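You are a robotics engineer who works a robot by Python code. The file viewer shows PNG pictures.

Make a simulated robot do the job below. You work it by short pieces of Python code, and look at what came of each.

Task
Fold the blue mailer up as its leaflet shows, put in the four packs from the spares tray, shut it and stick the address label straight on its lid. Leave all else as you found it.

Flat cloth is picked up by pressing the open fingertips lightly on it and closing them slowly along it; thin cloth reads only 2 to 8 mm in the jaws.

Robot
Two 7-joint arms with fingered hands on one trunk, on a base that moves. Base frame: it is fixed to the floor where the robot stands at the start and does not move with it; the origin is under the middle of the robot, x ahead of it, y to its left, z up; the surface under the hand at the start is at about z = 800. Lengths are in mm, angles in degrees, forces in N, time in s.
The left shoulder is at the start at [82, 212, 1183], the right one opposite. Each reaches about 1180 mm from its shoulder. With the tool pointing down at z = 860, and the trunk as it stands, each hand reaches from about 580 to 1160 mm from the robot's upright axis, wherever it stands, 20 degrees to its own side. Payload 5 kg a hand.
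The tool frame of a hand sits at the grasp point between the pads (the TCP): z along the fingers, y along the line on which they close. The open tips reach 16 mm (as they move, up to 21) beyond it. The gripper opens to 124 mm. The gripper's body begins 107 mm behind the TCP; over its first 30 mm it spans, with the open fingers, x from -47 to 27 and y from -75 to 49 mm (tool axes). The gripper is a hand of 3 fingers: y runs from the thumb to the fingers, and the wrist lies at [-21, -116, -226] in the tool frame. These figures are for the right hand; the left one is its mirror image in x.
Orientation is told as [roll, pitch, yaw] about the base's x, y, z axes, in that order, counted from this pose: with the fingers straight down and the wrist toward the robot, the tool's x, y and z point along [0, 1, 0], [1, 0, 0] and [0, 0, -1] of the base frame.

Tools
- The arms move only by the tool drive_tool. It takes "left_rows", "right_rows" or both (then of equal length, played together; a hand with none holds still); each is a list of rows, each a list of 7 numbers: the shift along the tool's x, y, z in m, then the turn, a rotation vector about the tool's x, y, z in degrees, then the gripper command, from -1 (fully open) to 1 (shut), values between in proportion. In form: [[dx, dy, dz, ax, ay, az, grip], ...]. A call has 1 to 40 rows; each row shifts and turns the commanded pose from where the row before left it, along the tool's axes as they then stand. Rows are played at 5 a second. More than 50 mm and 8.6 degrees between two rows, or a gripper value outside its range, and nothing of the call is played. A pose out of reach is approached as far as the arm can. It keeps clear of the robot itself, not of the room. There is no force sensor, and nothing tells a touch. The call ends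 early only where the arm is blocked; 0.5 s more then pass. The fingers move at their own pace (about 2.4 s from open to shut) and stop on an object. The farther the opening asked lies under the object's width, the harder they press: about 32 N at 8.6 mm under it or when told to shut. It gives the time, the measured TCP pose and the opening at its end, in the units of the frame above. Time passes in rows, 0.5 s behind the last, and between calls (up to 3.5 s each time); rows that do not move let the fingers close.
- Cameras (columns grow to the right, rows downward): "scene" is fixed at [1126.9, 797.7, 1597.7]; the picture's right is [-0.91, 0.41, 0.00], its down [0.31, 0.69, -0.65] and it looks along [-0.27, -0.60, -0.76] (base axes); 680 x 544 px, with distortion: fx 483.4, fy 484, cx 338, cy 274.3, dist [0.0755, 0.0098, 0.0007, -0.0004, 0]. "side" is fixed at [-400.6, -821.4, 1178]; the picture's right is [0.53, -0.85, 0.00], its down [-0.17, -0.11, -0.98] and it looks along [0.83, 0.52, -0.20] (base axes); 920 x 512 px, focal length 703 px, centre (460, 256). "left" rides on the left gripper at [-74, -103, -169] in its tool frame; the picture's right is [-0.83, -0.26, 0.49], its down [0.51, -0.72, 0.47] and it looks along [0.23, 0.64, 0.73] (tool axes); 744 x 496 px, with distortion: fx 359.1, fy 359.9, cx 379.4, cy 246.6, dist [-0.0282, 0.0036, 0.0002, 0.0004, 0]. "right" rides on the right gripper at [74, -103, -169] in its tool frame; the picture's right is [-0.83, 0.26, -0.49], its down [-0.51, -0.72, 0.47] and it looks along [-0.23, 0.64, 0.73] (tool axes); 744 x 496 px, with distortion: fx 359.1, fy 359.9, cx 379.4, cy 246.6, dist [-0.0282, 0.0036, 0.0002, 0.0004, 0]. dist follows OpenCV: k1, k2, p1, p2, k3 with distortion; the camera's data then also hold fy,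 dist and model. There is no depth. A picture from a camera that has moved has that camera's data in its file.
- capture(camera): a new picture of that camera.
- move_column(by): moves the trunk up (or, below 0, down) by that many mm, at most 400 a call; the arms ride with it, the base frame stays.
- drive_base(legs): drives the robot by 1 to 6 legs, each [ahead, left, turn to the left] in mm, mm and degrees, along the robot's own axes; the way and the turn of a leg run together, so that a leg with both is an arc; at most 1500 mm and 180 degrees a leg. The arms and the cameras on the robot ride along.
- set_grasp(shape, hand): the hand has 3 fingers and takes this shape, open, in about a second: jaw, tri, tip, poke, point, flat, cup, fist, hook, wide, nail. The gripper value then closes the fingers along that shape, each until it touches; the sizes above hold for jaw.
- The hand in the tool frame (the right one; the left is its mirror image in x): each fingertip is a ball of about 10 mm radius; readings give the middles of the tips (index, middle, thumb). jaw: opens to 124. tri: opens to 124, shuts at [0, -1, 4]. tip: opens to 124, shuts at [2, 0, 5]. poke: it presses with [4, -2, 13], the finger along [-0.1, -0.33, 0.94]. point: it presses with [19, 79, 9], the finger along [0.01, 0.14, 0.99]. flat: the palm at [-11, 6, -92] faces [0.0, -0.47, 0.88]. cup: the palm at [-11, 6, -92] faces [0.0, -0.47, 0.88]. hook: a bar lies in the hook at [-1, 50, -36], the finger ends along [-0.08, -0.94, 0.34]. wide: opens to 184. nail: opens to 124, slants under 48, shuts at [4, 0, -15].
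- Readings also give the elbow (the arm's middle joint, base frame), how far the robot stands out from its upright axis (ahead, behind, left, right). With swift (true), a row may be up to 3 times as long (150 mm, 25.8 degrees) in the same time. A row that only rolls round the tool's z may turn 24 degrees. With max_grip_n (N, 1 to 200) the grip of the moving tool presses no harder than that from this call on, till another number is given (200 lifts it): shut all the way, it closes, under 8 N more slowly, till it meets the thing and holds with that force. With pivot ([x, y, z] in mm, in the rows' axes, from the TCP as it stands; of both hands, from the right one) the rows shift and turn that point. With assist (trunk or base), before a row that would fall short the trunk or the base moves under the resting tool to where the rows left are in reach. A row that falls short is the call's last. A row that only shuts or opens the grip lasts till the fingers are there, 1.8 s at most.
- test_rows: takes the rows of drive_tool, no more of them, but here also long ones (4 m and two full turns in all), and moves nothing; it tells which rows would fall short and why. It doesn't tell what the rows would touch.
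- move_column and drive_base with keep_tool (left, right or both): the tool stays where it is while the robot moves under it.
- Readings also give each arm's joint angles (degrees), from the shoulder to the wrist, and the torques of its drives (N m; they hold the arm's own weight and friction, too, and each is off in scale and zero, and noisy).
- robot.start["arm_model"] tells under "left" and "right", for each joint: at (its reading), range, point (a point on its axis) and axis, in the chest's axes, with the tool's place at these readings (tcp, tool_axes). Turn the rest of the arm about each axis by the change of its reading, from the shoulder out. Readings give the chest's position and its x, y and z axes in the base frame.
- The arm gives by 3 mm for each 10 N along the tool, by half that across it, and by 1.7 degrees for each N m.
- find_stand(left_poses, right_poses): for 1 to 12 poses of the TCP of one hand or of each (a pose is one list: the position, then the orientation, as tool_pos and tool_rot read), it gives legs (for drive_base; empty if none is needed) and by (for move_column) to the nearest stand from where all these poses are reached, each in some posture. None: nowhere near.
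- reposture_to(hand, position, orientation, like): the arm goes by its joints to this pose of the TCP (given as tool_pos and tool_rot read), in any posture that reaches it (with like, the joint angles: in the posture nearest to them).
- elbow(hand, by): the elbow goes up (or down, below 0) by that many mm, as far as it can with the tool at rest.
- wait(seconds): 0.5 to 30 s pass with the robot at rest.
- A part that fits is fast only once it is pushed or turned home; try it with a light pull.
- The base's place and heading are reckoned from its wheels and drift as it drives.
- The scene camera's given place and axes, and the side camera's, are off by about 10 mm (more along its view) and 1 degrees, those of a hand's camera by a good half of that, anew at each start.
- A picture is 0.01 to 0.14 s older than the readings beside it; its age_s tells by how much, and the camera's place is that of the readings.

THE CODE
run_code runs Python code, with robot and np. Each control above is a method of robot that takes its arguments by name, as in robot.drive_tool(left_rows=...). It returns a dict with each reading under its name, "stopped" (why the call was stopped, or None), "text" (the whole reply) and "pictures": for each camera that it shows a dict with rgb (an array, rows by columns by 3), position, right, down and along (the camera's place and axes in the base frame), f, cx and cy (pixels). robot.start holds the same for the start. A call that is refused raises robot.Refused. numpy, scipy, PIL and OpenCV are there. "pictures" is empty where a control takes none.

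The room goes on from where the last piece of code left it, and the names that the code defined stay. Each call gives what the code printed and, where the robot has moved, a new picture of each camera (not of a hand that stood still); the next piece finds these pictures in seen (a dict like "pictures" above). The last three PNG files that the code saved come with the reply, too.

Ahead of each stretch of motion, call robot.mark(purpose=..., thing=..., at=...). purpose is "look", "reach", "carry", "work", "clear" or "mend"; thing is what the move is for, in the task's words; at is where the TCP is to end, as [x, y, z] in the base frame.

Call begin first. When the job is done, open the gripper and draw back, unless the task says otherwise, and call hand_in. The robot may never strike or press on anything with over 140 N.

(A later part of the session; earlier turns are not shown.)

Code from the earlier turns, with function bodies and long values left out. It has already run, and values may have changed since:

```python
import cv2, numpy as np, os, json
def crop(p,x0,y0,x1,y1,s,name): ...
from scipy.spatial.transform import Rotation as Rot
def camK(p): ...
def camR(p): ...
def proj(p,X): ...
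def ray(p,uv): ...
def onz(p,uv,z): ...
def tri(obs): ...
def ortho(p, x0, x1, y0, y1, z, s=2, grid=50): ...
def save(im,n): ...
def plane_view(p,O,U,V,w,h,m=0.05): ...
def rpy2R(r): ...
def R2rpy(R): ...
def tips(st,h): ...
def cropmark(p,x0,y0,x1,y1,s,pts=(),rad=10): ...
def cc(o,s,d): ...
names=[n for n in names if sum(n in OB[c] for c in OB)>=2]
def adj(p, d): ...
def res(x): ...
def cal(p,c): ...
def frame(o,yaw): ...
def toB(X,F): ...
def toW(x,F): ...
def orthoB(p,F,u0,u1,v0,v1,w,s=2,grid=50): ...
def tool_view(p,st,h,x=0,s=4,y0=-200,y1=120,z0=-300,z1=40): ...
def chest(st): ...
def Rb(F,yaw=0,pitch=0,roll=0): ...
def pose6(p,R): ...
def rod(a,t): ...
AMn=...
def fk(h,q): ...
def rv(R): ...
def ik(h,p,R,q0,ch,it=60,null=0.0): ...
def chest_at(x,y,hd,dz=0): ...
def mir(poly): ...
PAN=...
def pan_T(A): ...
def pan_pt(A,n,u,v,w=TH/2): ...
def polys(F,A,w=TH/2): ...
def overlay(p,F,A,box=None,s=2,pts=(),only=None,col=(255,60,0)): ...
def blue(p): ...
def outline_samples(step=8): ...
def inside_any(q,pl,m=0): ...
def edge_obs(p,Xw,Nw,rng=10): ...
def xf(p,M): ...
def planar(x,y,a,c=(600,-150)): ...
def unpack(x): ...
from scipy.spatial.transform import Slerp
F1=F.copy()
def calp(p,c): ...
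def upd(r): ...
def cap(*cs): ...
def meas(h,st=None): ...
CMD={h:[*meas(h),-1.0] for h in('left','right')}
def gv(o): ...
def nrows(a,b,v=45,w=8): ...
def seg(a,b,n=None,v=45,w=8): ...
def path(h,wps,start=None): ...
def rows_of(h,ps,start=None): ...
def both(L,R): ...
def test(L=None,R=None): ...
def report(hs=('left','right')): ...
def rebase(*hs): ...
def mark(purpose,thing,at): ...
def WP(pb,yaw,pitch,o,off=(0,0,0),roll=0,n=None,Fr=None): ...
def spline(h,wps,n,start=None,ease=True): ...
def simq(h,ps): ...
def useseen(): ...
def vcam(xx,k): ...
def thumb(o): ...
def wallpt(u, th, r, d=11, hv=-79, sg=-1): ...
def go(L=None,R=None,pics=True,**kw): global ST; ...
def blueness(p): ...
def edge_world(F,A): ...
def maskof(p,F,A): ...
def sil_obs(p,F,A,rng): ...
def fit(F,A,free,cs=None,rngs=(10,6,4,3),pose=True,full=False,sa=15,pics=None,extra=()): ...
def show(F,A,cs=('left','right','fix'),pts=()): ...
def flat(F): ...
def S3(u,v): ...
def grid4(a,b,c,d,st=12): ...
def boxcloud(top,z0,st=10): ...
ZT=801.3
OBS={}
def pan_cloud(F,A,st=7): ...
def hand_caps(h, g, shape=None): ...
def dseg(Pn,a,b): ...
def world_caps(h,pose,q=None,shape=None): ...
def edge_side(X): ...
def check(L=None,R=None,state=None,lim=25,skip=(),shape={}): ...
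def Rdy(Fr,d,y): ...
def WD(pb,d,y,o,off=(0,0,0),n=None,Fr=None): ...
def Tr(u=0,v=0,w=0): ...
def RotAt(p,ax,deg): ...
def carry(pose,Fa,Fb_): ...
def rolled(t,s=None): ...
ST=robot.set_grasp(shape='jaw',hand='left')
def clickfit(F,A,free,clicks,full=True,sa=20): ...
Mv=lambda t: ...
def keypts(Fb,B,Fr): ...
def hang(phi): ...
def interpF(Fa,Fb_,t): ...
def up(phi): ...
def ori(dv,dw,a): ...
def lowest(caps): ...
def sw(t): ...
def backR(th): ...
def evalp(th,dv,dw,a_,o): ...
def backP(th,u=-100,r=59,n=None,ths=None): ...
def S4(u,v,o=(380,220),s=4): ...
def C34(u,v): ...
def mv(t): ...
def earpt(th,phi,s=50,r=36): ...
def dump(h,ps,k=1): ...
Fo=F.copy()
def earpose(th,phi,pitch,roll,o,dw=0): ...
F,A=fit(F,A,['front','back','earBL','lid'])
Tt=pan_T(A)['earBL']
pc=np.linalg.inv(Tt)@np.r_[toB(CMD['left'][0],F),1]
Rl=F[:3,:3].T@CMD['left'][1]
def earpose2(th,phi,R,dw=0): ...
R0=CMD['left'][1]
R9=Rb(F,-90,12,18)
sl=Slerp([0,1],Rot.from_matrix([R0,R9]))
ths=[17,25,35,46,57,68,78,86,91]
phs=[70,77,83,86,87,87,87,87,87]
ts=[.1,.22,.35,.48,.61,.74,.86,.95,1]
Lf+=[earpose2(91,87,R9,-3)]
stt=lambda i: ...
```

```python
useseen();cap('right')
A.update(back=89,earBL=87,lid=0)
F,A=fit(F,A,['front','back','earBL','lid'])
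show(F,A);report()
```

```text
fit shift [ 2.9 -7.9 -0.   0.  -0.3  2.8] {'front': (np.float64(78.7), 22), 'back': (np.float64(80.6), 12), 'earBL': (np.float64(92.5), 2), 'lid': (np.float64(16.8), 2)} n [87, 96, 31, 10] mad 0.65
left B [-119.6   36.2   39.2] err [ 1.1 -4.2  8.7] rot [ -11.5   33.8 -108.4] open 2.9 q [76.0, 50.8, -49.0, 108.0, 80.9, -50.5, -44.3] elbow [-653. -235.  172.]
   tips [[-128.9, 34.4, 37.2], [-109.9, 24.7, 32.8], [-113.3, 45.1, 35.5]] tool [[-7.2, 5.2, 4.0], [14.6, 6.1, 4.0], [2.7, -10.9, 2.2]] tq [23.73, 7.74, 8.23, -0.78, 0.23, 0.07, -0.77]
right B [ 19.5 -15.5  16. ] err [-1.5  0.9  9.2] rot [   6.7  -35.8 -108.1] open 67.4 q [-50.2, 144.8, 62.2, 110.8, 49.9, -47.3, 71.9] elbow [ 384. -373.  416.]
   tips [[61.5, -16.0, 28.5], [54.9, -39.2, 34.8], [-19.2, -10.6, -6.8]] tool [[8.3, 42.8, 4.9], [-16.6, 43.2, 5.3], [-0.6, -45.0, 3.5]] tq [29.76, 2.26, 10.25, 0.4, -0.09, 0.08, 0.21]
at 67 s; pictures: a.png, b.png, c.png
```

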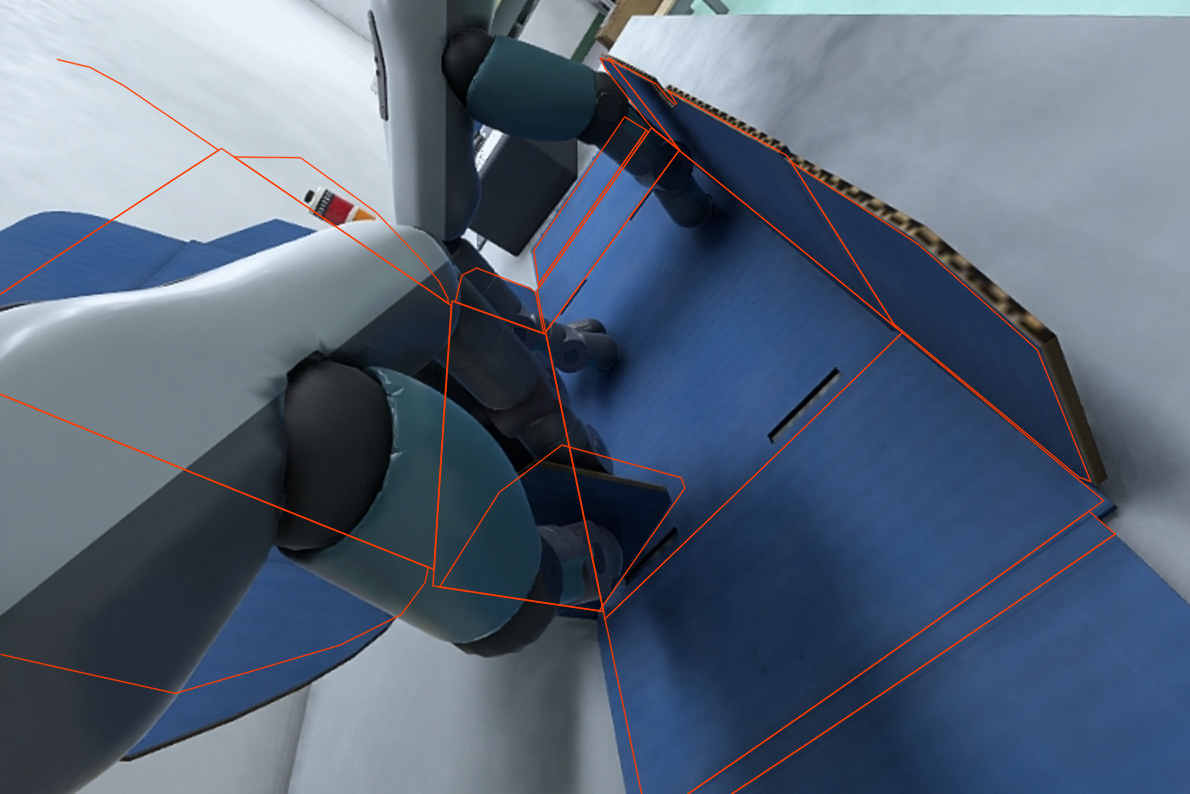

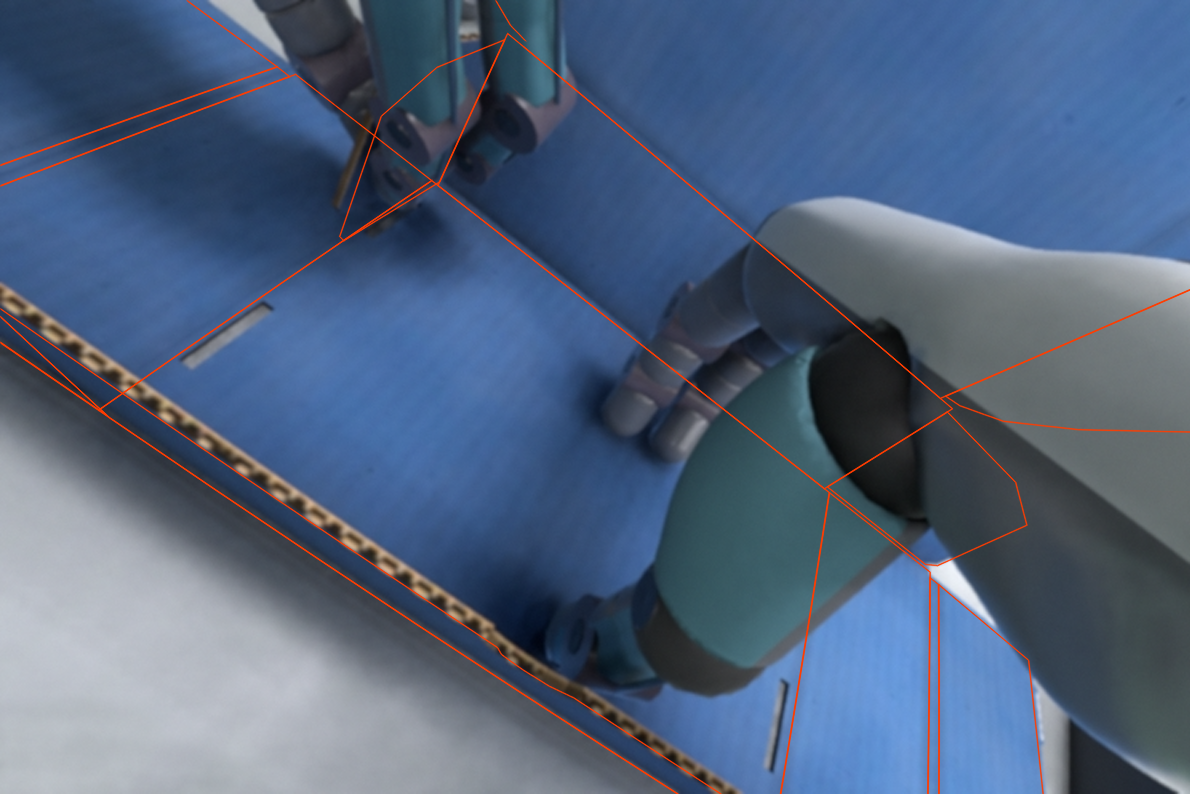

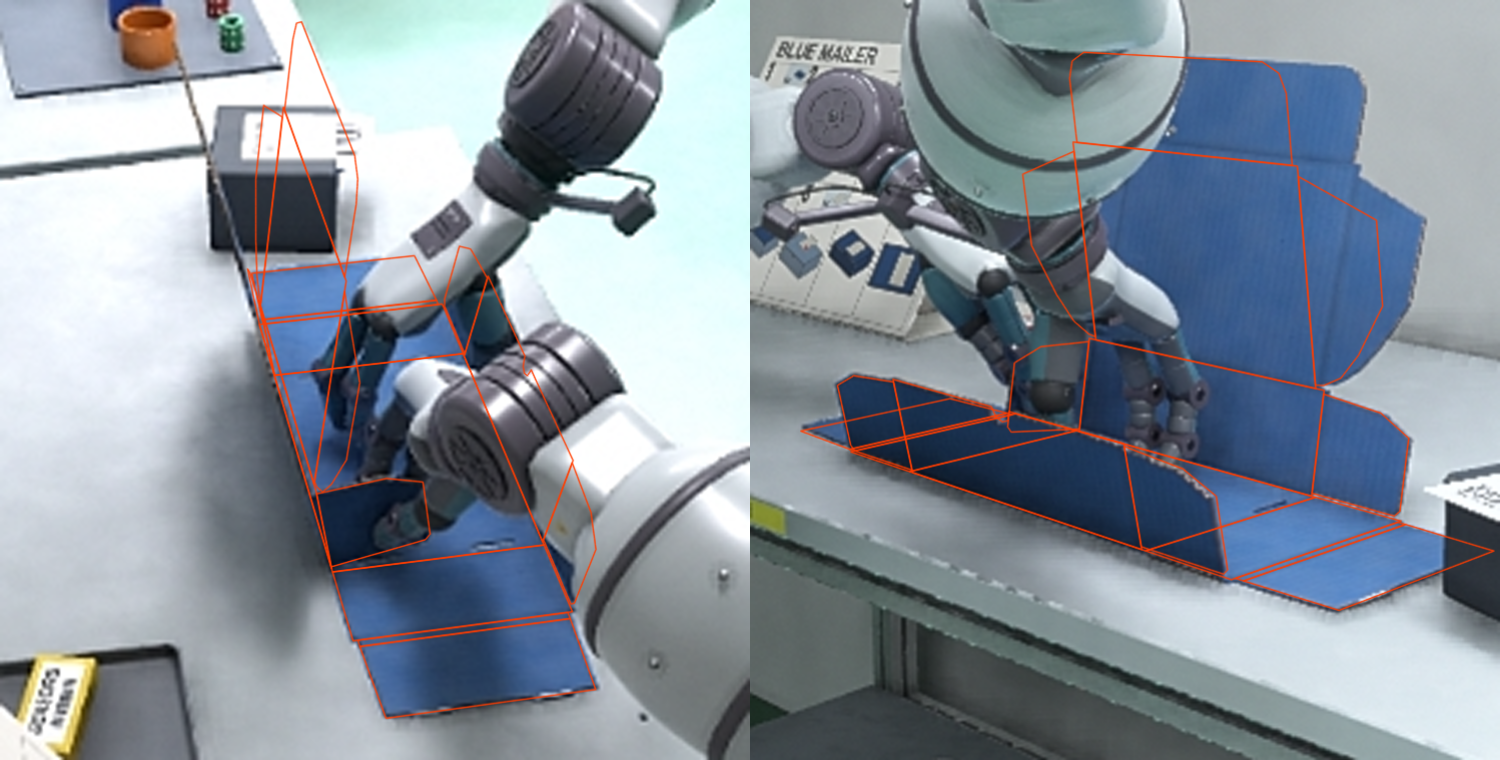

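```python
R0=np.array([[0,1,0],[1,0,0],[0,0,-1.]]).T
import types
used=set()
for k,f in list(globals().items()):
    if isinstance(f,types.FunctionType) and f.__globals__ is globals():
        def names(c):
            s=set(c.co_names)
            for k in c.co_consts:
                if isinstance(k,types.CodeType): s|=names(k)
            return s
        used|={n for n in names(f.__code__) if n in globals() and not callable(globals()[n])}
print(sorted(used))
A['lid']=-3
F,A=fit(F,A,['front','back','earBL','lid'])
show(F,A);report()
```

```text
['A', 'AMn', 'AN', 'AN1', 'AN2', 'CAL', 'CMD', 'EI', 'EO', 'EQ', 'ET', 'F', 'F1', 'F2', 'F3', 'F4', 'F7', 'Fg', 'Fw', 'HIST', 'Image', 'MD', 'OB', 'OBS', 'OQ', 'P', 'PAN', 'PIC', 'R0', 'SCH', 'SHAPE', 'ST', 'T', 'T0', 'T1', 'T2', 'TH', 'VIEWS', 'ZT', '_PC', 'cR', 'c_', 'cams', 'cp', 'cv2', 'np', 'obsall', 'pc', 'phs', 'piv', 'r_', 'robot', 'seen', 'sig', 'ths', 'x']
fit shift [ 0.5  0.3 -0.   0.  -0.   0.1] {'front': (np.float64(78.5), 23), 'back': (np.float64(84.9), 4), 'earBL': (np.float64(94.2), 3), 'lid': (np.float64(-11.6), 8)} n [89, 129, 50, 11] mad 0.65
left B [-120.    36.1   39.2] err [ 1.1 -4.2  8.7] rot [ 1.2 -0.2 -0.1] open 2.9 q [76.0, 50.8, -49.0, 108.0, 80.9, -50.5, -44.3] elbow [-654. -234.  172.]
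   tips [[-114.4, 29.9, 34.1], [-112.4, 50.4, 41.4], [-130.0, 40.6, 35.9]] tool [[-7.2, 5.2, 4.0], [14.6, 6.1, 4.0], [2.7, -10.9, 2.2]] tq [23.73, 7.74, 8.23, -0.78, 0.23, 0.07, -0.77]
right B [ 19.  -15.9  16. ] err [-1.5  0.9  9.2] rot [0.1 0.2 0. ] open 67.4 q [-50.2, 144.8, 62.2, 110.8, 49.9, -47.3, 71.9] elbow [ 383. -374.  416.]
   tips [[5.1, 25.5, 11.3], [29.7, 29.1, 10.6], [25.4, -60.4, 12.3]] tool [[8.3, 42.8, 4.9], [-16.6, 43.2, 5.3], [-0.6, -45.0, 3.5]] tq [29.76, 2.26, 10.25, 0.4, -0.09, 0.08, 0.21]
at 67 s; pictures: a.png, b.png, c.png
```

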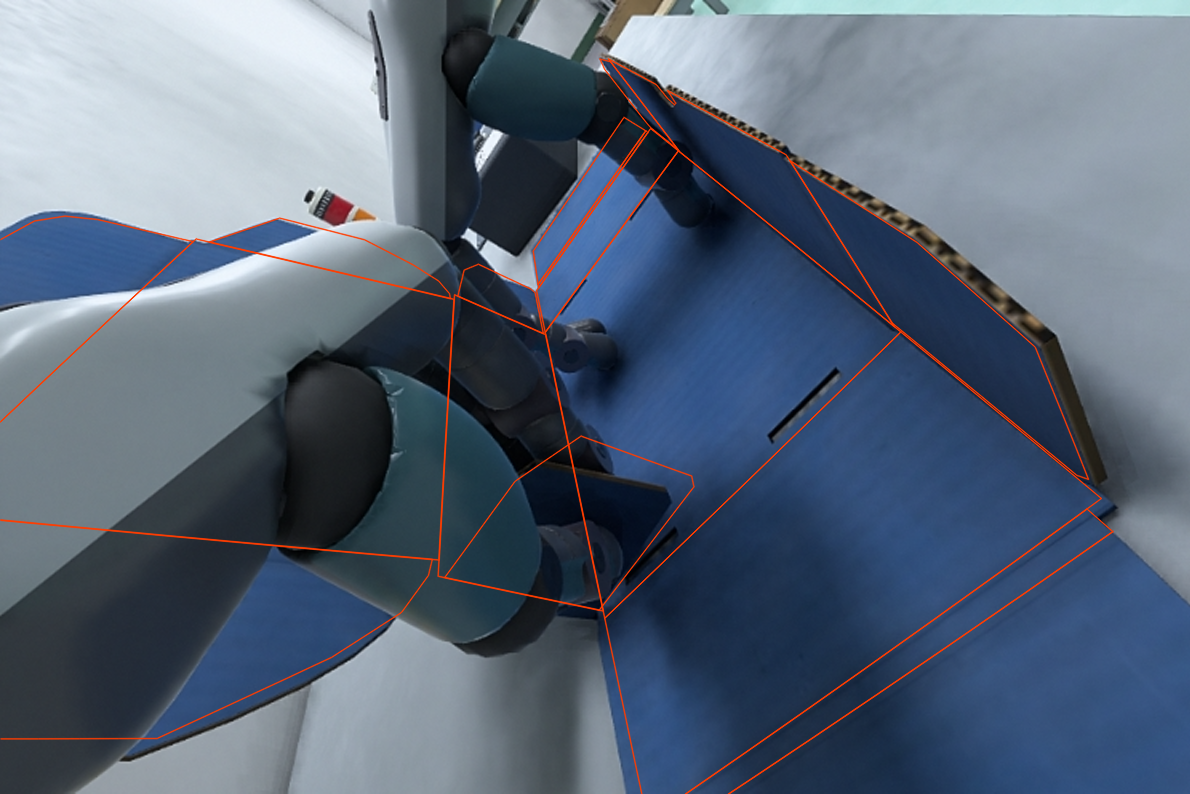

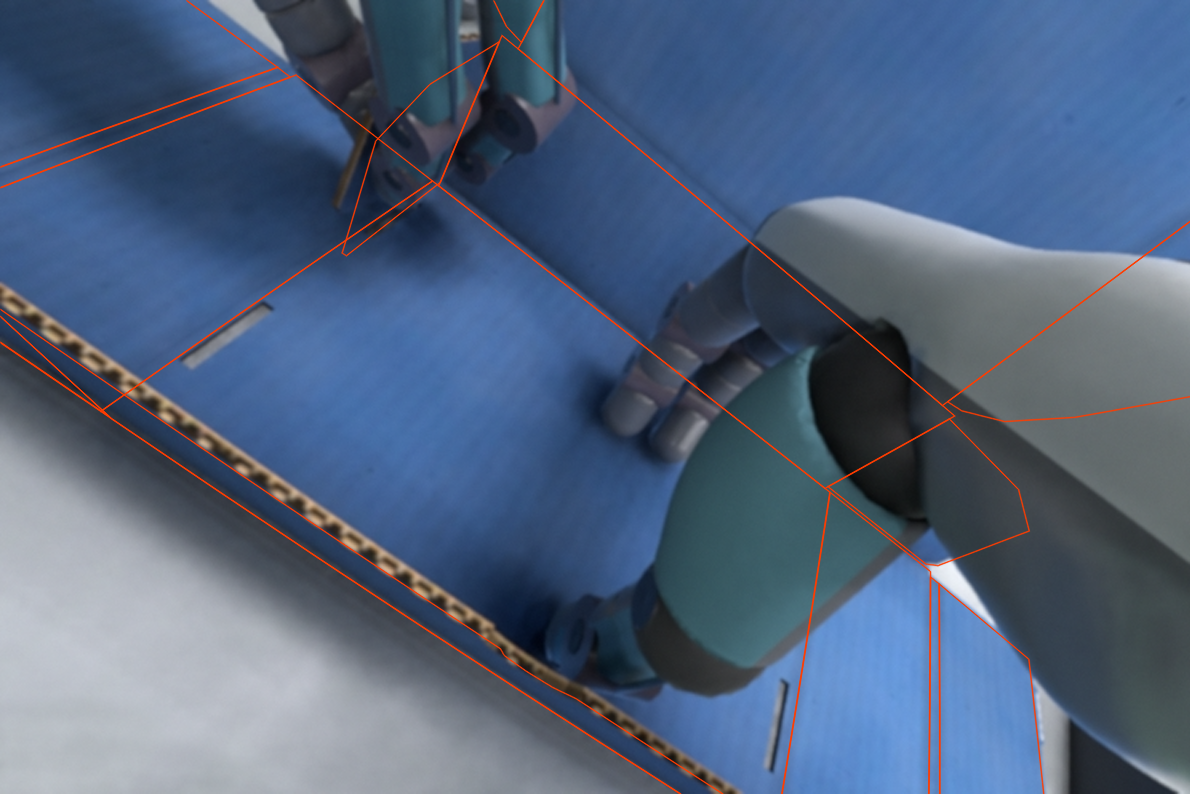

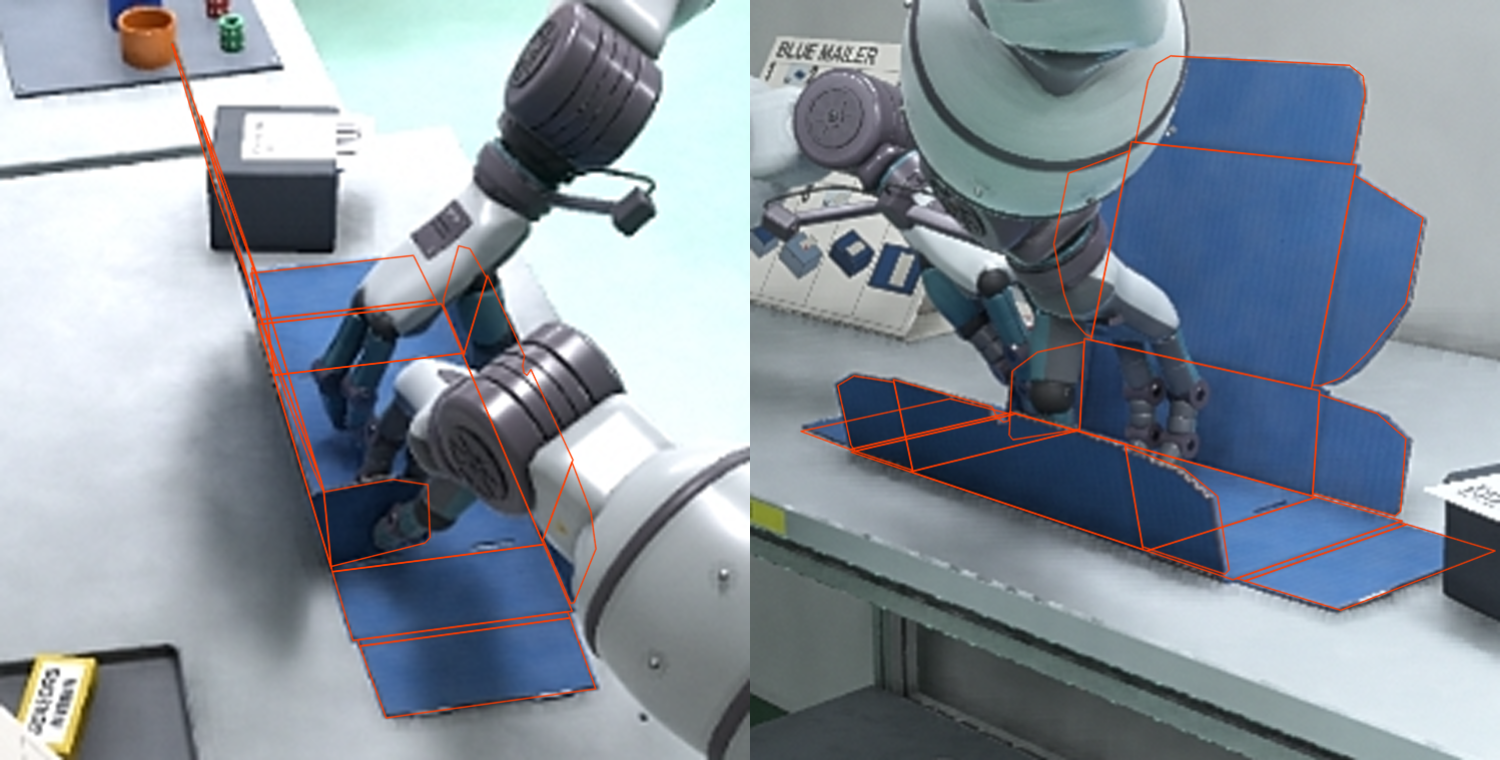

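```python
A.update(back=78,lid=-3.5,earBL=88)
def topmap(Fs,name='a.png',extra=()):
    im=np.full((900,1300,3),255,np.uint8)
    def px(X):
        b=toB(np.atleast_2d(X),Fo);return np.stack([650+b[:,0]*0.9,420-b[:,1]*0.9],1).astype(np.int32)
    for k,cl in OBS.items():
        for q in px(cl): cv2.circle(im,tuple(map(int,q)),1,(90,90,90),-1)
        cv2.putText(im,k,tuple(map(int,px(cl.mean(0))[0])),0,0.6,(200,0,0),2)
    e=toW(np.array([[u,-144.5+0.328*(u-116),0] for u in(-900,700)]),F1);cv2.polylines(im,[px(e)],False,(0,120,0),2)
    for Fx,col in Fs:
        for n in('base','sideR','innerR','sideL','innerL'):
            P_=np.array([pan_pt({},n,*p) for p in PAN[n][3]]);cv2.polylines(im,[px(toW(P_,Fx))],True,col,1)
    for X in extra: cv2.circle(im,tuple(map(int,px(X)[0])),5,(255,0,255),-1)
    save(im,name)
topmap([(F,(0,0,255)),(Fo,(255,120,0))])
print(toB([-36,221.8,800],Fo),toB(F[:3,3],Fo))
```

```text
[  -3.4 -685.9   -1.9] [11.3 56.3  0. ]
at 67 s; pictures: a.png
```

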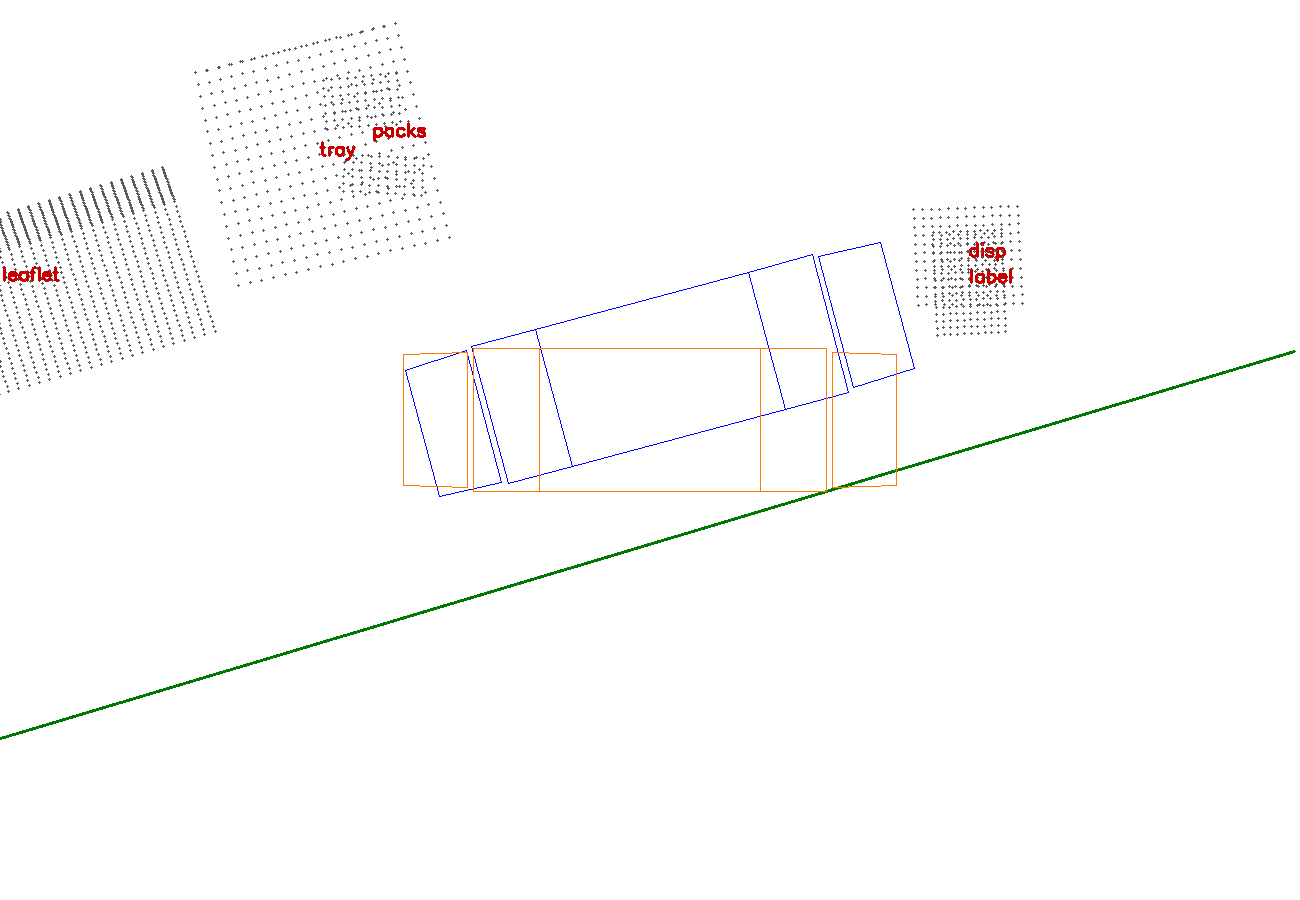

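```python
from scipy.optimize import minimize
def fing(o,k=1): return np.array([[8.5,-16][k],9.5+o/2,4.5])
def two(h,Pt,Pf,dpref,Fr,k=None,ytw=None):
    """pose with the thumb ball at Pt and finger ball k (None: their middle) at Pf, blank frame; tool z as near dpref as can be"""
    m=np.array([1 if h=='right' else -1,1,1.]);Pt=np.array(Pt,float);Pf=np.array(Pf,float)
    D=np.linalg.norm(Pf-Pt);fx=-3.75 if k is None else [8.5,-16][k]
    o=np.sqrt(max(D*D-(fx-0.5)**2,400))-20.8
    a=(np.array([fx,9.5+o/2,4.5])-thumb(o))*m
    Rr,_=Rot.align_vectors([Pf-Pt,dpref],[a,[0,0,1]],weights=[np.inf,1]);Rr=Rr.as_matrix()
    p=Pt-Rr@(thumb(o)*m)
    return (toW(p,Fr),Fr[:3,:3]@Rr,gv(o))
def clear1(h,po,Fr,An,names,skipcaps=(),st=7):
    cl=pan_cloud(Fr,An,st);out={}
    for i,(nm,a,b,r) in enumerate(world_caps(h,po)):
        for n in names:
            if (i,n) in skipcaps: continue
            out[nm,i,n]=dseg(cl[n],a,b)-r-1.3
        for x_ in(a,b):
            if edge_side(x_)>-r and i!=8: out[nm,i,'table']=min(out.get((nm,i,'table'),1e9),x_[2]-r-ZT-3)
    return out
Fd=Fo@Tr(-10,8,0)
def II(th,X,Fr):
    ut,vt,uf,rf,e0_,e1_=X;e=np.radians(e0_+(e1_-e0_)*(th-88)/53)
    best=None
    po=two('right',(ut,vt,12.5),wallpt(uf,th,rf,11,79,1),(-np.cos(e),0,-np.sin(e)),Fr)
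    # push out so that the nearer fingertip just touches
    n_=np.array([0,np.sin(np.radians(th)),-np.cos(np.radians(th))]);o=62*(1-po[2])
    dd=min((toB(po[0]+po[1]@fing(o,k),Fr)-[0,79,1])@n_ for k in(0,1))
    return two('right',(ut,vt,12.5),wallpt(uf,th,rf,22-dd,79,1),(-np.cos(e),0,-np.sin(e)),Fr)
def cost(X,ret=False):
    w={}
    for th in(88,105,123,141):
        po=II(th,X,Fd)
        c=clear1('right',po,Fd,dict(A,back=th,lid=0,earBL=0,front=88),['wingR','earBR','lid','front','earFR','back'],[(2,'back'),(5,'back'),(5,'earBR'),(2,'lid')])
        for k,v in c.items():
            if v<w.get(k,(1e9,))[0]: w[k]=(round(v,1),th)
    if ret: return sorted(w.items(),key=lambda t:t[1][0])[:8]
    return sum(np.exp(-v[0]/4) for v in w.values())
best=[]
for ut in(95,112):
  for vt in(-15,-35):
    for uf,rf in((104,50),(108,42),(104,35)):
      for e0_,e1_ in((25,25),(35,35),(25,40),(15,30)):
        X=(ut,vt,uf,rf,e0_,e1_);best.append((cost(X),X))
best.sort()
for c,X in best[:5]: print(round(c,2),X,cost(X,True),62*(1-II(88,X,Fd)[2]),62*(1-II(141,X,Fd)[2]))
```

```text
3.68 (112, -15, 104, 35, 35, 35) [(('mid', 3, 'earBR'), (np.float64(-1.3), 88)), (('thb', 6, 'wingR'), (np.float64(2.7), 141)), (('idx', 0, 'wingR'), (np.float64(3.2), 88)), (('idx', 0, 'earBR'), (np.float64(5.1), 88)), (('idx', 1, 'earBR'), (np.float64(6.7), 88)), (('idx', 1, 'back'), (np.float64(6.7), 88)), (('idx', 1, 'wingR'), (np.float64(8.7), 88)), (('idx', 2, 'earBR'), (np.float64(9.8), 88))] 91.44485957008334 59.65250841045962
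4.18 (112, -15, 108, 42, 35, 35) [(('mid', 3, 'earBR'), (np.float64(-0.8), 88)), (('idx', 0, 'wingR'), (np.float64(0.4), 88)), (('idx', 1, 'wingR'), (np.float64(4.5), 88)), (('idx', 1, 'earBR'), (np.float64(4.7), 88)), (('idx', 1, 'back'), (np.float64(5.0), 88)), (('thb', 6, 'wingR'), (np.float64(6.1), 141)), (('idx', 2, 'earBR'), (np.float64(6.9), 88)), (('idx', 0, 'earBR'), (np.float64(7.4), 88))] 93.43369708839458 55.24595452638293
7.64 (112, -15, 108, 42, 25, 40) [(('mid', 3, 'earBR'), (np.float64(-3.5), 88)), (('wrist', 14, 'table'), (np.float64(-2.8), 88)), (('thb', 6, 'wingR'), (np.float64(-1.4), 141)), (('idx', 0, 'earBR'), (np.float64(3.1), 88)), (('idx', 1, 'earBR'), (np.float64(5.9), 88)), (('idx', 2, 'earBR'), (np.float64(6.1), 88)), (('idx', 1, 'back'), (np.float64(6.2), 88)), (('palm', 10, 'earBR'), (np.float64(8.1), 88))] 93.66709795702363 54.936628989032414
7.88 (112, -15, 104, 50, 25, 40) [(('wrist', 14, 'table'), (np.float64(-5.8), 88)), (('mid', 3, 'earBR'), (np.float64(0.6), 88)), (('thb', 6, 'wingR'), (np.float64(2.5), 141)), (('idx', 0, 'wingR'), (np.float64(3.6), 88)), (('idx', 1, 'wingR'), (np.float64(5.6), 88)), (('idx', 1, 'back'), (np.float64(5.7), 88)), (('idx', 1, 'earBR'), (np.float64(5.9), 88)), (('idx', 1, 'lid'), (np.float64(6.2), 88))] 97.27682168942091 50.46511001154599
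8.08 (112, -15, 104, 50, 35, 35) [(('idx', 0, 'wingR'), (np.float64(-6.4), 88)), (('idx', 1, 'wingR'), (np.float64(2.4), 88)), (('mid', 3, 'earBR'), (np.float64(3.3), 88)), (('wrist', 14, 'table'), (np.float64(4.5), 141)), (('idx', 1, 'back'), (np.float64(4.6), 88)), (('idx', 1, 'lid'), (np.float64(4.8), 88)), (('idx', 1, 'earBR'), (np.float64(5.4), 88)), (('idx', 2, 'wingR'), (np.float64(6.3), 88))] 97.05509554524305 50.763200088528905
at 67 s; pictures: none, as the robot has not moved
```

```python
def cost2(X):
    pen=max(0,X[0]-119)**2*0.05+max(0,X[2]-107)**2*0.1+max(0,44-X[3])**2*0.05
    for th in(88,141):
        po=II(th,X,Fd)
        for nm,a,b,r in world_caps('right',po):
            pen+=np.exp(-(min(dseg(OBS['label'],a,b),dseg(OBS['disp'],a,b))-r-15)/4)
    return cost(X)+pen
r_=None
res_=minimize(cost2,[116,-20,106,44,32,35],method='Nelder-Mead',options=dict(maxfev=160,initial_simplex=np.array([116,-20,106,44,32,35])+np.vstack([np.zeros(6),np.diag([5,-8,-4,4,-4,4])])))
XI=res_.x;print(XI,res_.fun,cost(XI,True))
for th in(80,88,115,141):
    po=II(th,XI,Fd);Rl=Fd[:3,:3].T@po[1];o=62*(1-po[2])
    print(th,toB(po[0],Fd),'d',Rl[:,2]*100,'y',Rl[:,1]*100,'o',round(o),[toB(po[0]+po[1]@fing(o,k),Fd) for k in(0,1)],'wrist',toB(po[0]+po[1]@[-21,-116,-226],Fd))
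for th in(88,141):
    simq('right',spline('right',[WP((20,-10,130),10,0,80,Fr=Fd),II(th,XI,Fd)],10))
print(AMn['right']['rg'],AMn['left']['rg'])
```

```text
[119.6  13.6  96.2  43.5  29.   39.1] 1.030444292866114 [(('thb', 7, 'table'), (np.float64(7.5), 123)), (('idx', 0, 'wingR'), (np.float64(7.7), 88)), (('palm', 10, 'earBR'), (np.float64(9.1), 88)), (('idx', 1, 'back'), (np.float64(9.4), 88)), (('idx', 1, 'lid'), (np.float64(10.2), 88)), (('idx', 1, 'wingR'), (np.float64(11.3), 88)), (('idx', 1, 'earBR'), (np.float64(12.6), 88)), (('palm', 9, 'wingR'), (np.float64(12.9), 105))]
80 [110.8  59.5  30.4] d [-87.1  -7.1 -48.6] y [-25.6  91.   32.5] o 77 [array([91.1, 99.4, 50.7]), array([101.3, 109.3,  30.8])] wrist [346.2 -21.5  85.4]
88 [110.8  56.   32. ] d [-86.2  -4.9 -50.5] y [-27.   88.7  37.5] o 72 [array([91. , 92.2, 53.4]), array([101.5, 103.5,  34.4])] wrist [345.9 -26.1  86.2]
115 [110.5  43.4  33.6] d [-82.7   0.  -56.2] y [-34.5  79.   50.8] o 52 [array([90.8, 66.3, 54.6]), array([101.6,  81.3,  38.6])] wrist [346.8 -35.3  87.9]
141 [110.1  32.6  29.1] d [-75.6  -3.4 -65.4] y [-48.9  69.4  52.9] o 31 [array([90.9, 43.5, 43.9]), array([101.5,  61.1,  30.6])] wrist [346.8 -25.1 104.1]
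right [-66. 128.  63.  96.  46.  25.  82.] 0 0 [ 455. -496.  317.]
right [-58. 130.  54.  97.  42.  30.  69.] 0 8 [ 452. -481.  357.]
[[ -66.  170.]
 [ -23.  147.]
 [-147.  147.]
 [   2.  144.]
 [-164.  164.]
 [-115.  115.]
 [-172.  172.]] [[ -66.  170.]
 [ -23.  147.]
 [-147.  147.]
 [   2.  144.]
 [-164.  164.]
 [-115.  115.]
 [-172.  172.]]
at 67 s; pictures: none, as the robot has not moved
```

```python
def manifold(h,po,q0,steps=40,ds=4):
    ch=chest(ST);q,e,m,el=ik(h,po[0],po[1],q0,ch,it=150);out=[(q,e,m,el)]
    for sg in(1,-1):
        q=out[0][0].copy();prev=None
        for i in range(steps):
            pp,RR,pts,axs=fk(h,q);J=np.vstack([np.cross(axs,pp-pts).T/300,axs.T]);n=np.linalg.svd(J)[2][-1]
            n=n*(sg*np.sign(n[0]) if prev is None else np.sign(n@prev));prev=n
            q2,e,m,el=ik(h,po[0],po[1],q+n*ds*2,ch)
            if e>2 or np.abs(q2-q).max()<1: break
            q=q2;out.append((q,e,m,el))
    return sorted(out,key=lambda t:t[3][2])
def showman(h,po,nm,q0=None,k=4):
    o=manifold(h,po,q0 if q0 is not None else ST[h+'_joint angles']);print(nm)
    for q,e,m,el in o[::max(1,len(o)//k)]+[o[-1]]: print('   ',np.round(q),'e',round(e),'m',round(m),'el',np.round(toB(el,Fd)))
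showman('right',II(88,XI,Fd),'II88',[-60,128,60,96,46,25,82])
showman('right',WP((0,-79,35),0,0,0,Fr=Fd),'front pinch')
showman('right',WP((255,-55,35),75,35,40,Fr=Fd),'scoop',[-60,128,60,96,46,25,82])
showman('right',WP((120,0,40),90,0,10,Fr=Fd),'lock',[-60,128,60,96,46,25,82])
showman('left',WP((-255,-55,35),-75,35,40,Fr=Fd),'L scoop')
showman('left',WP((-120,0,40),-90,0,10,Fr=Fd),'L lock')
showman('left',WP((-30,0,10),-70,0,80,Fr=Fd),'L tripod')
```

```text
II88
    [-66. 128.  63.  96.  46.  25.  82.] e 0 m 0 el [ 587. -314.  321.]
    [-62. 130.  57.  96.  53.  28.  77.] e 0 m 4 el [ 579. -302.  341.]
    [-56. 133.  48.  96.  62.  32.  72.] e 0 m 10 el [ 565. -285.  370.]
    [-50. 137.  39.  96.  71.  38.  68.] e 0 m 10 el [ 544. -265.  402.]
    [-46. 142.  29.  96.  79.  44.  65.] e 0 m 5 el [ 513. -243.  434.]
    [-43. 147.  22.  96.  84.  50.  64.] e 0 m 0 el [ 482. -224.  458.]
    [-43. 147.  22.  96.  84.  50.  64.] e 0 m 0 el [ 482. -224.  458.]
front pinch
    [-66. 147.  81. 126.  41. -86.  96.] e 7 m 0 el [ 464. -209.  320.]
    [-66. 147.  81. 126.  41. -86.  96.] e 7 m 0 el [ 464. -209.  320.]
scoop
    [-66. 109.  71. 104.  -8.  39.  73.] e 0 m 0 el [ 666. -446.  342.]
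    [-51. 112.  52. 104.   5.  39.  63.] e 0 m 15 el [ 659. -425.  383.]
    [-38. 118.  33. 104.  21.  41.  49.] e 0 m 28 el [ 640. -393.  435.]
    [-30. 128.  16. 104.  40.  47.  35.] e 0 m 19 el [ 599. -348.  494.]
    [-27. 142.   2. 104.  58.  58.  23.] e 0 m 5 el [ 526. -290.  547.]
    [-27. 147.  -2. 104.  64.  63.  20.] e 0 m 0 el [ 493. -268.  560.]
lock
    [-66. 133.  86. 100. -69.  54. 131.] e 0 m 0 el [ 555. -278.  333.]
    [-54. 135.  70. 100. -59.  47. 126.] e 0 m 12 el [ 546. -267.  395.]
    [-44. 139.  56. 100. -46.  40. 118.] e 0 m 8 el [ 526. -256.  453.]
    [-37. 143.  44. 100. -32.  35. 108.] e 0 m 4 el [ 497. -247.  503.]
    [-33. 147.  38. 100. -21.  32.  99.] e 0 m 0 el [ 474. -241.  531.]
L scoop
    [  48.   11.   28.  104.   83. -109.  -60.] e 0 m 6 el [-304. -439.  -62.]
    [ 40.  31.  11. 104. 100. -86. -60.] e 0 m 29 el [-456. -501.  -17.]
    [ 41.  60. -14. 104. 126. -57. -72.] e 0 m 38 el [-609. -515.  137.]
    [ 64.  74. -50. 104. 149. -45. -89.] e 0 m 15 el [-652. -486.  257.]
    [  95.   77.  -87.  104.  164.  -42. -101.] e 0 m 0 el [-658. -463.  316.]
    [  95.   77.  -87.  104.  164.  -42. -101.] e 0 m 0 el [-658. -463.  316.]
L lock
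    [  63.   14.   -6.  102.   60. -115.  -54.] e 0 m 0 el [-305. -326.   -0.]
    [ 72.  38. -33. 102.  83. -89. -45.] e 0 m 26 el [-472. -317.  104.]
    [ 97.  52. -71. 102. 101. -65. -46.] e 0 m 42 el [-547. -293.  255.]
    [ 126.   51. -110.  102.  120.  -47.  -54.] e 0 m 37 el [-546. -269.  391.]
    [ 147.   41. -141.  102.  150.  -34.  -75.] e 0 m 6 el [-489. -244.  514.]
    [ 150.   38. -147.  102.  161.  -32.  -83.] e 0 m 0 el [-468. -238.  539.]
L tripod
    [  57.   -4.   -2.  107.   33. -112.  -47.] e 0 m 3 el [-165. -368.  -38.]
    [ 64.  24. -27. 107.  59. -89. -25.] e 0 m 26 el [-376. -332.   22.]
    [ 94.  46. -72. 107.  79. -57. -12.] e 0 m 37 el [-511. -270.  223.]
    [ 132.   42. -122.  107.   98.  -27.  -11.] e 0 m 25 el [-490. -223.  427.]
    [ 148.   29. -147.  107.  142.   -9.  -43.] e 1 m 0 el [-405. -203.  545.]
    [ 148.   29. -147.  107.  142.   -9.  -43.] e 1 m 0 el [-405. -203.  545.]
at 67 s; pictures: none, as the robot has not moved
```

```python
qu=[85,50,-60,100,60,-20,60]
showman('right',II(88,XI,Fd),'II88',[100,55,-100,96,46,25,82],5)
showman('right',II(141,XI,Fd),'II141',[100,55,-100,96,46,25,82],5)
showman('right',WP((30,-79,35),0,0,0,Fr=Fd),'front pinch',[114,33,-99,126,41,-86,96],5)
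showman('right',WP((255,-55,35),75,35,40,Fr=Fd),'scoop',[100,60,-100,104,-8,39,73],5)
showman('right',WP((120,0,40),90,0,10,Fr=Fd),'lock',[114,47,-94,100,-69,54,131],5)
print(ST['right_joint angles'],ST['left_joint angles'])
```

```text
II88
    [ 54.  34. -23.  96. -79.  45. 172.] e 0 m 0 el [ 482. -442.   16.]
    [ 67.  48. -50.  96. -53.  27. 159.] e 0 m 13 el [ 565. -410.  117.]
    [ 82.  53. -72.  96. -22.  20. 136.] e 0 m 36 el [ 591. -379.  190.]
    [ 96.  55. -92.  96.  11.  19. 110.] e 0 m 48 el [ 598. -352.  247.]
    [ 112.   53. -113.   96.   42.   24.   85.] e 0 m 34 el [ 590. -320.  311.]
    [ 129.   44. -140.   96.   69.   37.   68.] e 0 m 7 el [ 548. -269.  396.]
    [ 132.   40. -147.   96.   75.   41.   66.] e 0 m 0 el [ 527. -252.  421.]
II141
    [  51.    2.   11.   97. -107.   87.  151.] e 0 m 21 el [ 247. -424.  -61.]
    [ 50.  22.  -8.  97. -90.  65. 155.] e 0 m 17 el [ 400. -443.  -32.]
    [ 60.  42. -35.  97. -67.  43. 149.] e 0 m 23 el [ 532. -426.   68.]
    [ 85.  54. -74.  97. -26.  26. 122.] e 0 m 47 el [ 597. -376.  204.]
    [ 110.   54. -108.   97.   20.   25.   85.] e 0 m 39 el [ 597. -330.  305.]
    [ 134.   42. -146.   97.   63.   40.   56.] e 0 m 1 el [ 536. -261.  428.]
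    [ 134.   41. -147.   97.   65.   41.   55.] e 0 m 0 el [ 531. -257.  432.]
front pinch
    [  45.   -7.  -22.  128.  -15. -108.   12.] e 0 m 7 el [ 149. -469.  -73.]
    [  53.    8.  -32.  128.   -0. -110.   32.] e 0 m 5 el [ 276. -413.  -53.]
    [  71.   27.  -53.  128.   20. -106.   60.] e 0 m 9 el [ 420. -326.   53.]
    [101.  37. -85. 128.  36. -92.  85.] e 0 m 16 el [ 491. -247.  238.]
    [ 132.   31. -119.  128.   45.  -73.  107.] e 0 m 16 el [ 456. -205.  442.]
    [ 157.   10. -146.  128.   45.  -49.  134.] e 0 m 1 el [ 298. -216.  628.]
    [ 158.    9. -147.  128.   45.  -48.  136.] e 0 m 0 el [ 288. -219.  634.]
scoop
    [  50.    7.   24.  104. -101.  110.  120.] e 0 m 5 el [ 296. -436.  -60.]
    [ 44.  32.   3. 104. -80.  83. 120.] e 0 m 32 el [ 477. -504.  -11.]
    [ 51.  58. -25. 104. -55.  56. 109.] e 0 m 40 el [ 621. -511.  137.]
    [ 76.  70. -62. 104. -32.  44.  92.] e 0 m 40 el [ 662. -483.  251.]
    [ 107.   71. -101.  104.  -12.   40.   77.] e 0 m 40 el [ 668. -453.  326.]
    [ 135.   66. -137.  104.   12.   40.   57.] e 0 m 10 el [ 652. -412.  405.]
    [ 141.   62. -146.  104.   20.   41.   50.] e 0 m 1 el [ 641. -395.  432.]
lock
    [  65.   10.  -10.  100. -121.  114.  126.] e 0 m 1 el [ 309. -329.    5.]
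    [  75.   32.  -35.  100. -100.   91.  135.] e 0 m 24 el [ 463. -318.   93.]
    [ 94.  44. -67. 100. -83.  69. 135.] e 0 m 37 el [ 542. -297.  225.]
    [118.  47. -99. 100. -66.  52. 130.] e 0 m 42 el [ 554. -274.  353.]
    [ 138.   40. -128.  100.  -42.   38.  115.] e 0 m 19 el [ 517. -253.  470.]
    [ 149.   30. -147.  100.  -12.   31.   92.] e 0 m 0 el [ 455. -237.  551.]
    [ 149.   30. -147.  100.  -12.   31.   92.] e 0 m 0 el [ 455. -237.  551.]
[-50.2, 144.8, 62.2, 110.8, 49.9, -47.3, 71.9] [76.0, 50.8, -49.0, 108.0, 80.9, -50.5, -44.3]
at 67 s; pictures: none, as the robot has not moved
```

```python
Fd=Fo@Tr(-5,12,0);Fd[2,3]=F[2,3]
Lrel0=(toB(CMD['left'][0],F),F[:3,:3].T@CMD['left'][1]);Rrel0=(toB(CMD['right'][0],F),F[:3,:3].T@CMD['right'][1])
Lrel1=(np.array([-120.5,29.5,26.0]),F[:3,:3].T@Rb(F,-90,14,24))
print(Lrel0[0],Rrel0[0])
sl=Slerp([0,1],Rot.from_matrix([Lrel0[1],Lrel1[1]]))
Ld=[];Rd=[];Fs_=[]
for t,a in zip([0,0.1,0.28,0.5,0.72,0.9,1],[0.6,1,1,1,1,1,1]):
    Ft=interpF(F,Fd,t);Fs_.append(Ft)
    Ld.append((toW(Lrel0[0]+(Lrel1[0]-Lrel0[0])*a,Ft),Ft[:3,:3]@sl(a).as_matrix(),1.0))
    Rd.append((toW(Rrel0[0]+[0,0,2.5*a],Ft),Ft[:3,:3]@Rrel0[1],CMD['right'][2]))
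print([nrows(a,b,49,8.5) for a,b in zip([tuple(CMD['left'])]+Ld,Ld)])
check(Ld,Rd,lambda i:(Fs_[i],dict(A,back=90)));test(Ld,Rd)
for n in('base','innerR'): print(n,[round(float(edge_side(toW(pan_pt({},n,*p),Fd)))) for p in PAN[n][3]])
```

```text
[-121.1   40.3   30.4] [ 20.5 -16.7   6.8]
[1, 1, 1, 1, 1, 1, 1]
  near ('left', 'idx', 'earBL') 1.0 row 0
  near ('right', 'idx', 'base') -5.4 row 0
  near ('right', 'idx', 'table') -4.9 row 0
  near ('right', 'mid', 'base') -5.6 row 0
  near ('right', 'mid', 'table') -4.9 row 0
  near ('right', 'thb', 'front') 5.6 row 0
  near ('right', 'thb', 'base') -5.9 row 0
  near ('right', 'thb', 'table') -4.9 row 0
  near ('left', 'thb', 'earBL') 0.3 row 3
  near ('left', 'mid', 'earBL') 0.5 row 5
  joints {'left': (33, 1, array([ 72.,  52., -49., 111.,  76., -44., -45.])), 'right': (0, 5, array([-53., 147.,  65., 117.,  43., -62.,  91.]))} {'left': array([ 73.,  53., -48., 106.,  95., -51., -67.]), 'right': array([-54., 147.,  65., 118.,  43., -64.,  93.])}
7 rows: every row is in reach
left fingertips at the last pose, as now bent (base frame): [[646.0, -33.0, 822.0], [664.0, -43.0, 831.0], [663.0, -24.0, 824.0]]
right fingertips at the last pose, as now bent (base frame): [[591.0, -139.0, 808.0], [582.0, -161.0, 808.0], [506.0, -114.0, 809.0]]
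base [104, 34, 185, 256]
innerR [14, -3, 136, 159]
at 67 s; pictures: scene, side
```

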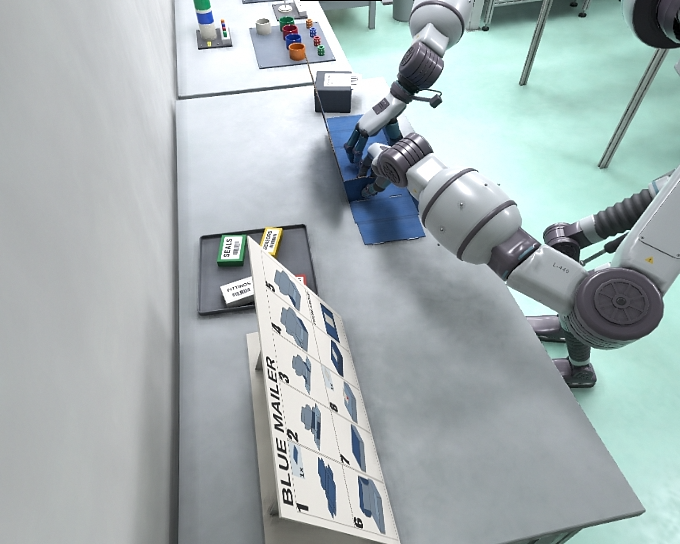

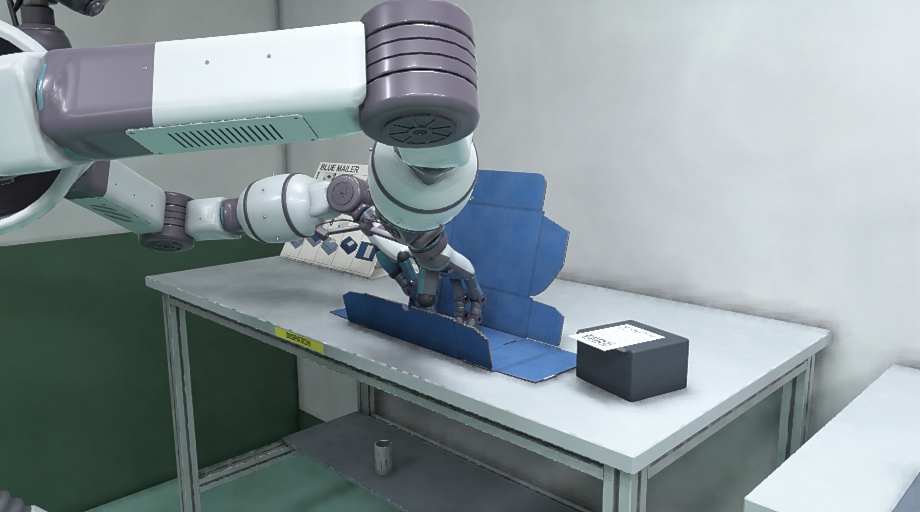

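```python
Fd=Fo@Tr(10,16,0);Fd[2,3]=F[2,3]
Ld=[];Rd=[];Fs_=[]
for t,a in zip([0,0.1,0.28,0.5,0.72,0.9,1],[0.6,1,1,1,1,1,1]):
    Ft=interpF(F,Fd,t);Fs_.append(Ft)
    Ld.append((toW(Lrel0[0]+(Lrel1[0]-Lrel0[0])*a,Ft),Ft[:3,:3]@sl(a).as_matrix(),1.0))
    Rd.append((toW(Rrel0[0]+[0,0,2.5*a],Ft),Ft[:3,:3]@Rrel0[1],CMD['right'][2]))
simq('right',Rd)
mark('work','blue mailer: back wall upright, blank slid clear of the dispenser',Ld[-1][0])
Fprev=F.copy();F=Fd.copy()
go(Ld,Rd)
```

```text
right [-53. 145.  65. 118.  43. -63.  92.] 0 2 [ 377. -372.  399.]
t 68.9
left B [-119.8   26.5   28.8] err [ 0.7 -3.   2.8] rot [0.6 0.  0.1] open 2.1 q [73.7, 51.5, -48.0, 107.4, 92.2, -50.5, -65.1] elbow [-574. -364.  158.]
   tips [[-113.7, 19.2, 23.2], [-113.0, 40.8, 32.7], [-130.2, 29.0, 24.1]] tool [[-9.0, 5.4, 3.5], [14.6, 6.1, 4.0], [0.3, -11.4, 2.7]] tq [27.07, 8.15, 11.47, 2.21, 1.28, 0.66, -0.73]
right B [ 20.2 -15.3  16.2] err [-0.3  1.4  6.9] rot [ 0.1 -0.2  0.1] open 68.9 q [-51.9, 145.5, 64.3, 118.4, 43.8, -63.2, 91.9] elbow [ 459. -220.  409.]
   tips [[6.0, 28.4, 11.5], [30.2, 32.2, 11.4], [29.3, -58.6, 12.8]] tool [[8.3, 45.2, 4.9], [-16.2, 45.8, 4.9], [-3.4, -44.1, 3.3]] tq [29.38, 3.23, 11.99, 2.99, 0.51, 0.71, 0.39]
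at 69 s; pictures: scene, right, left, side
```

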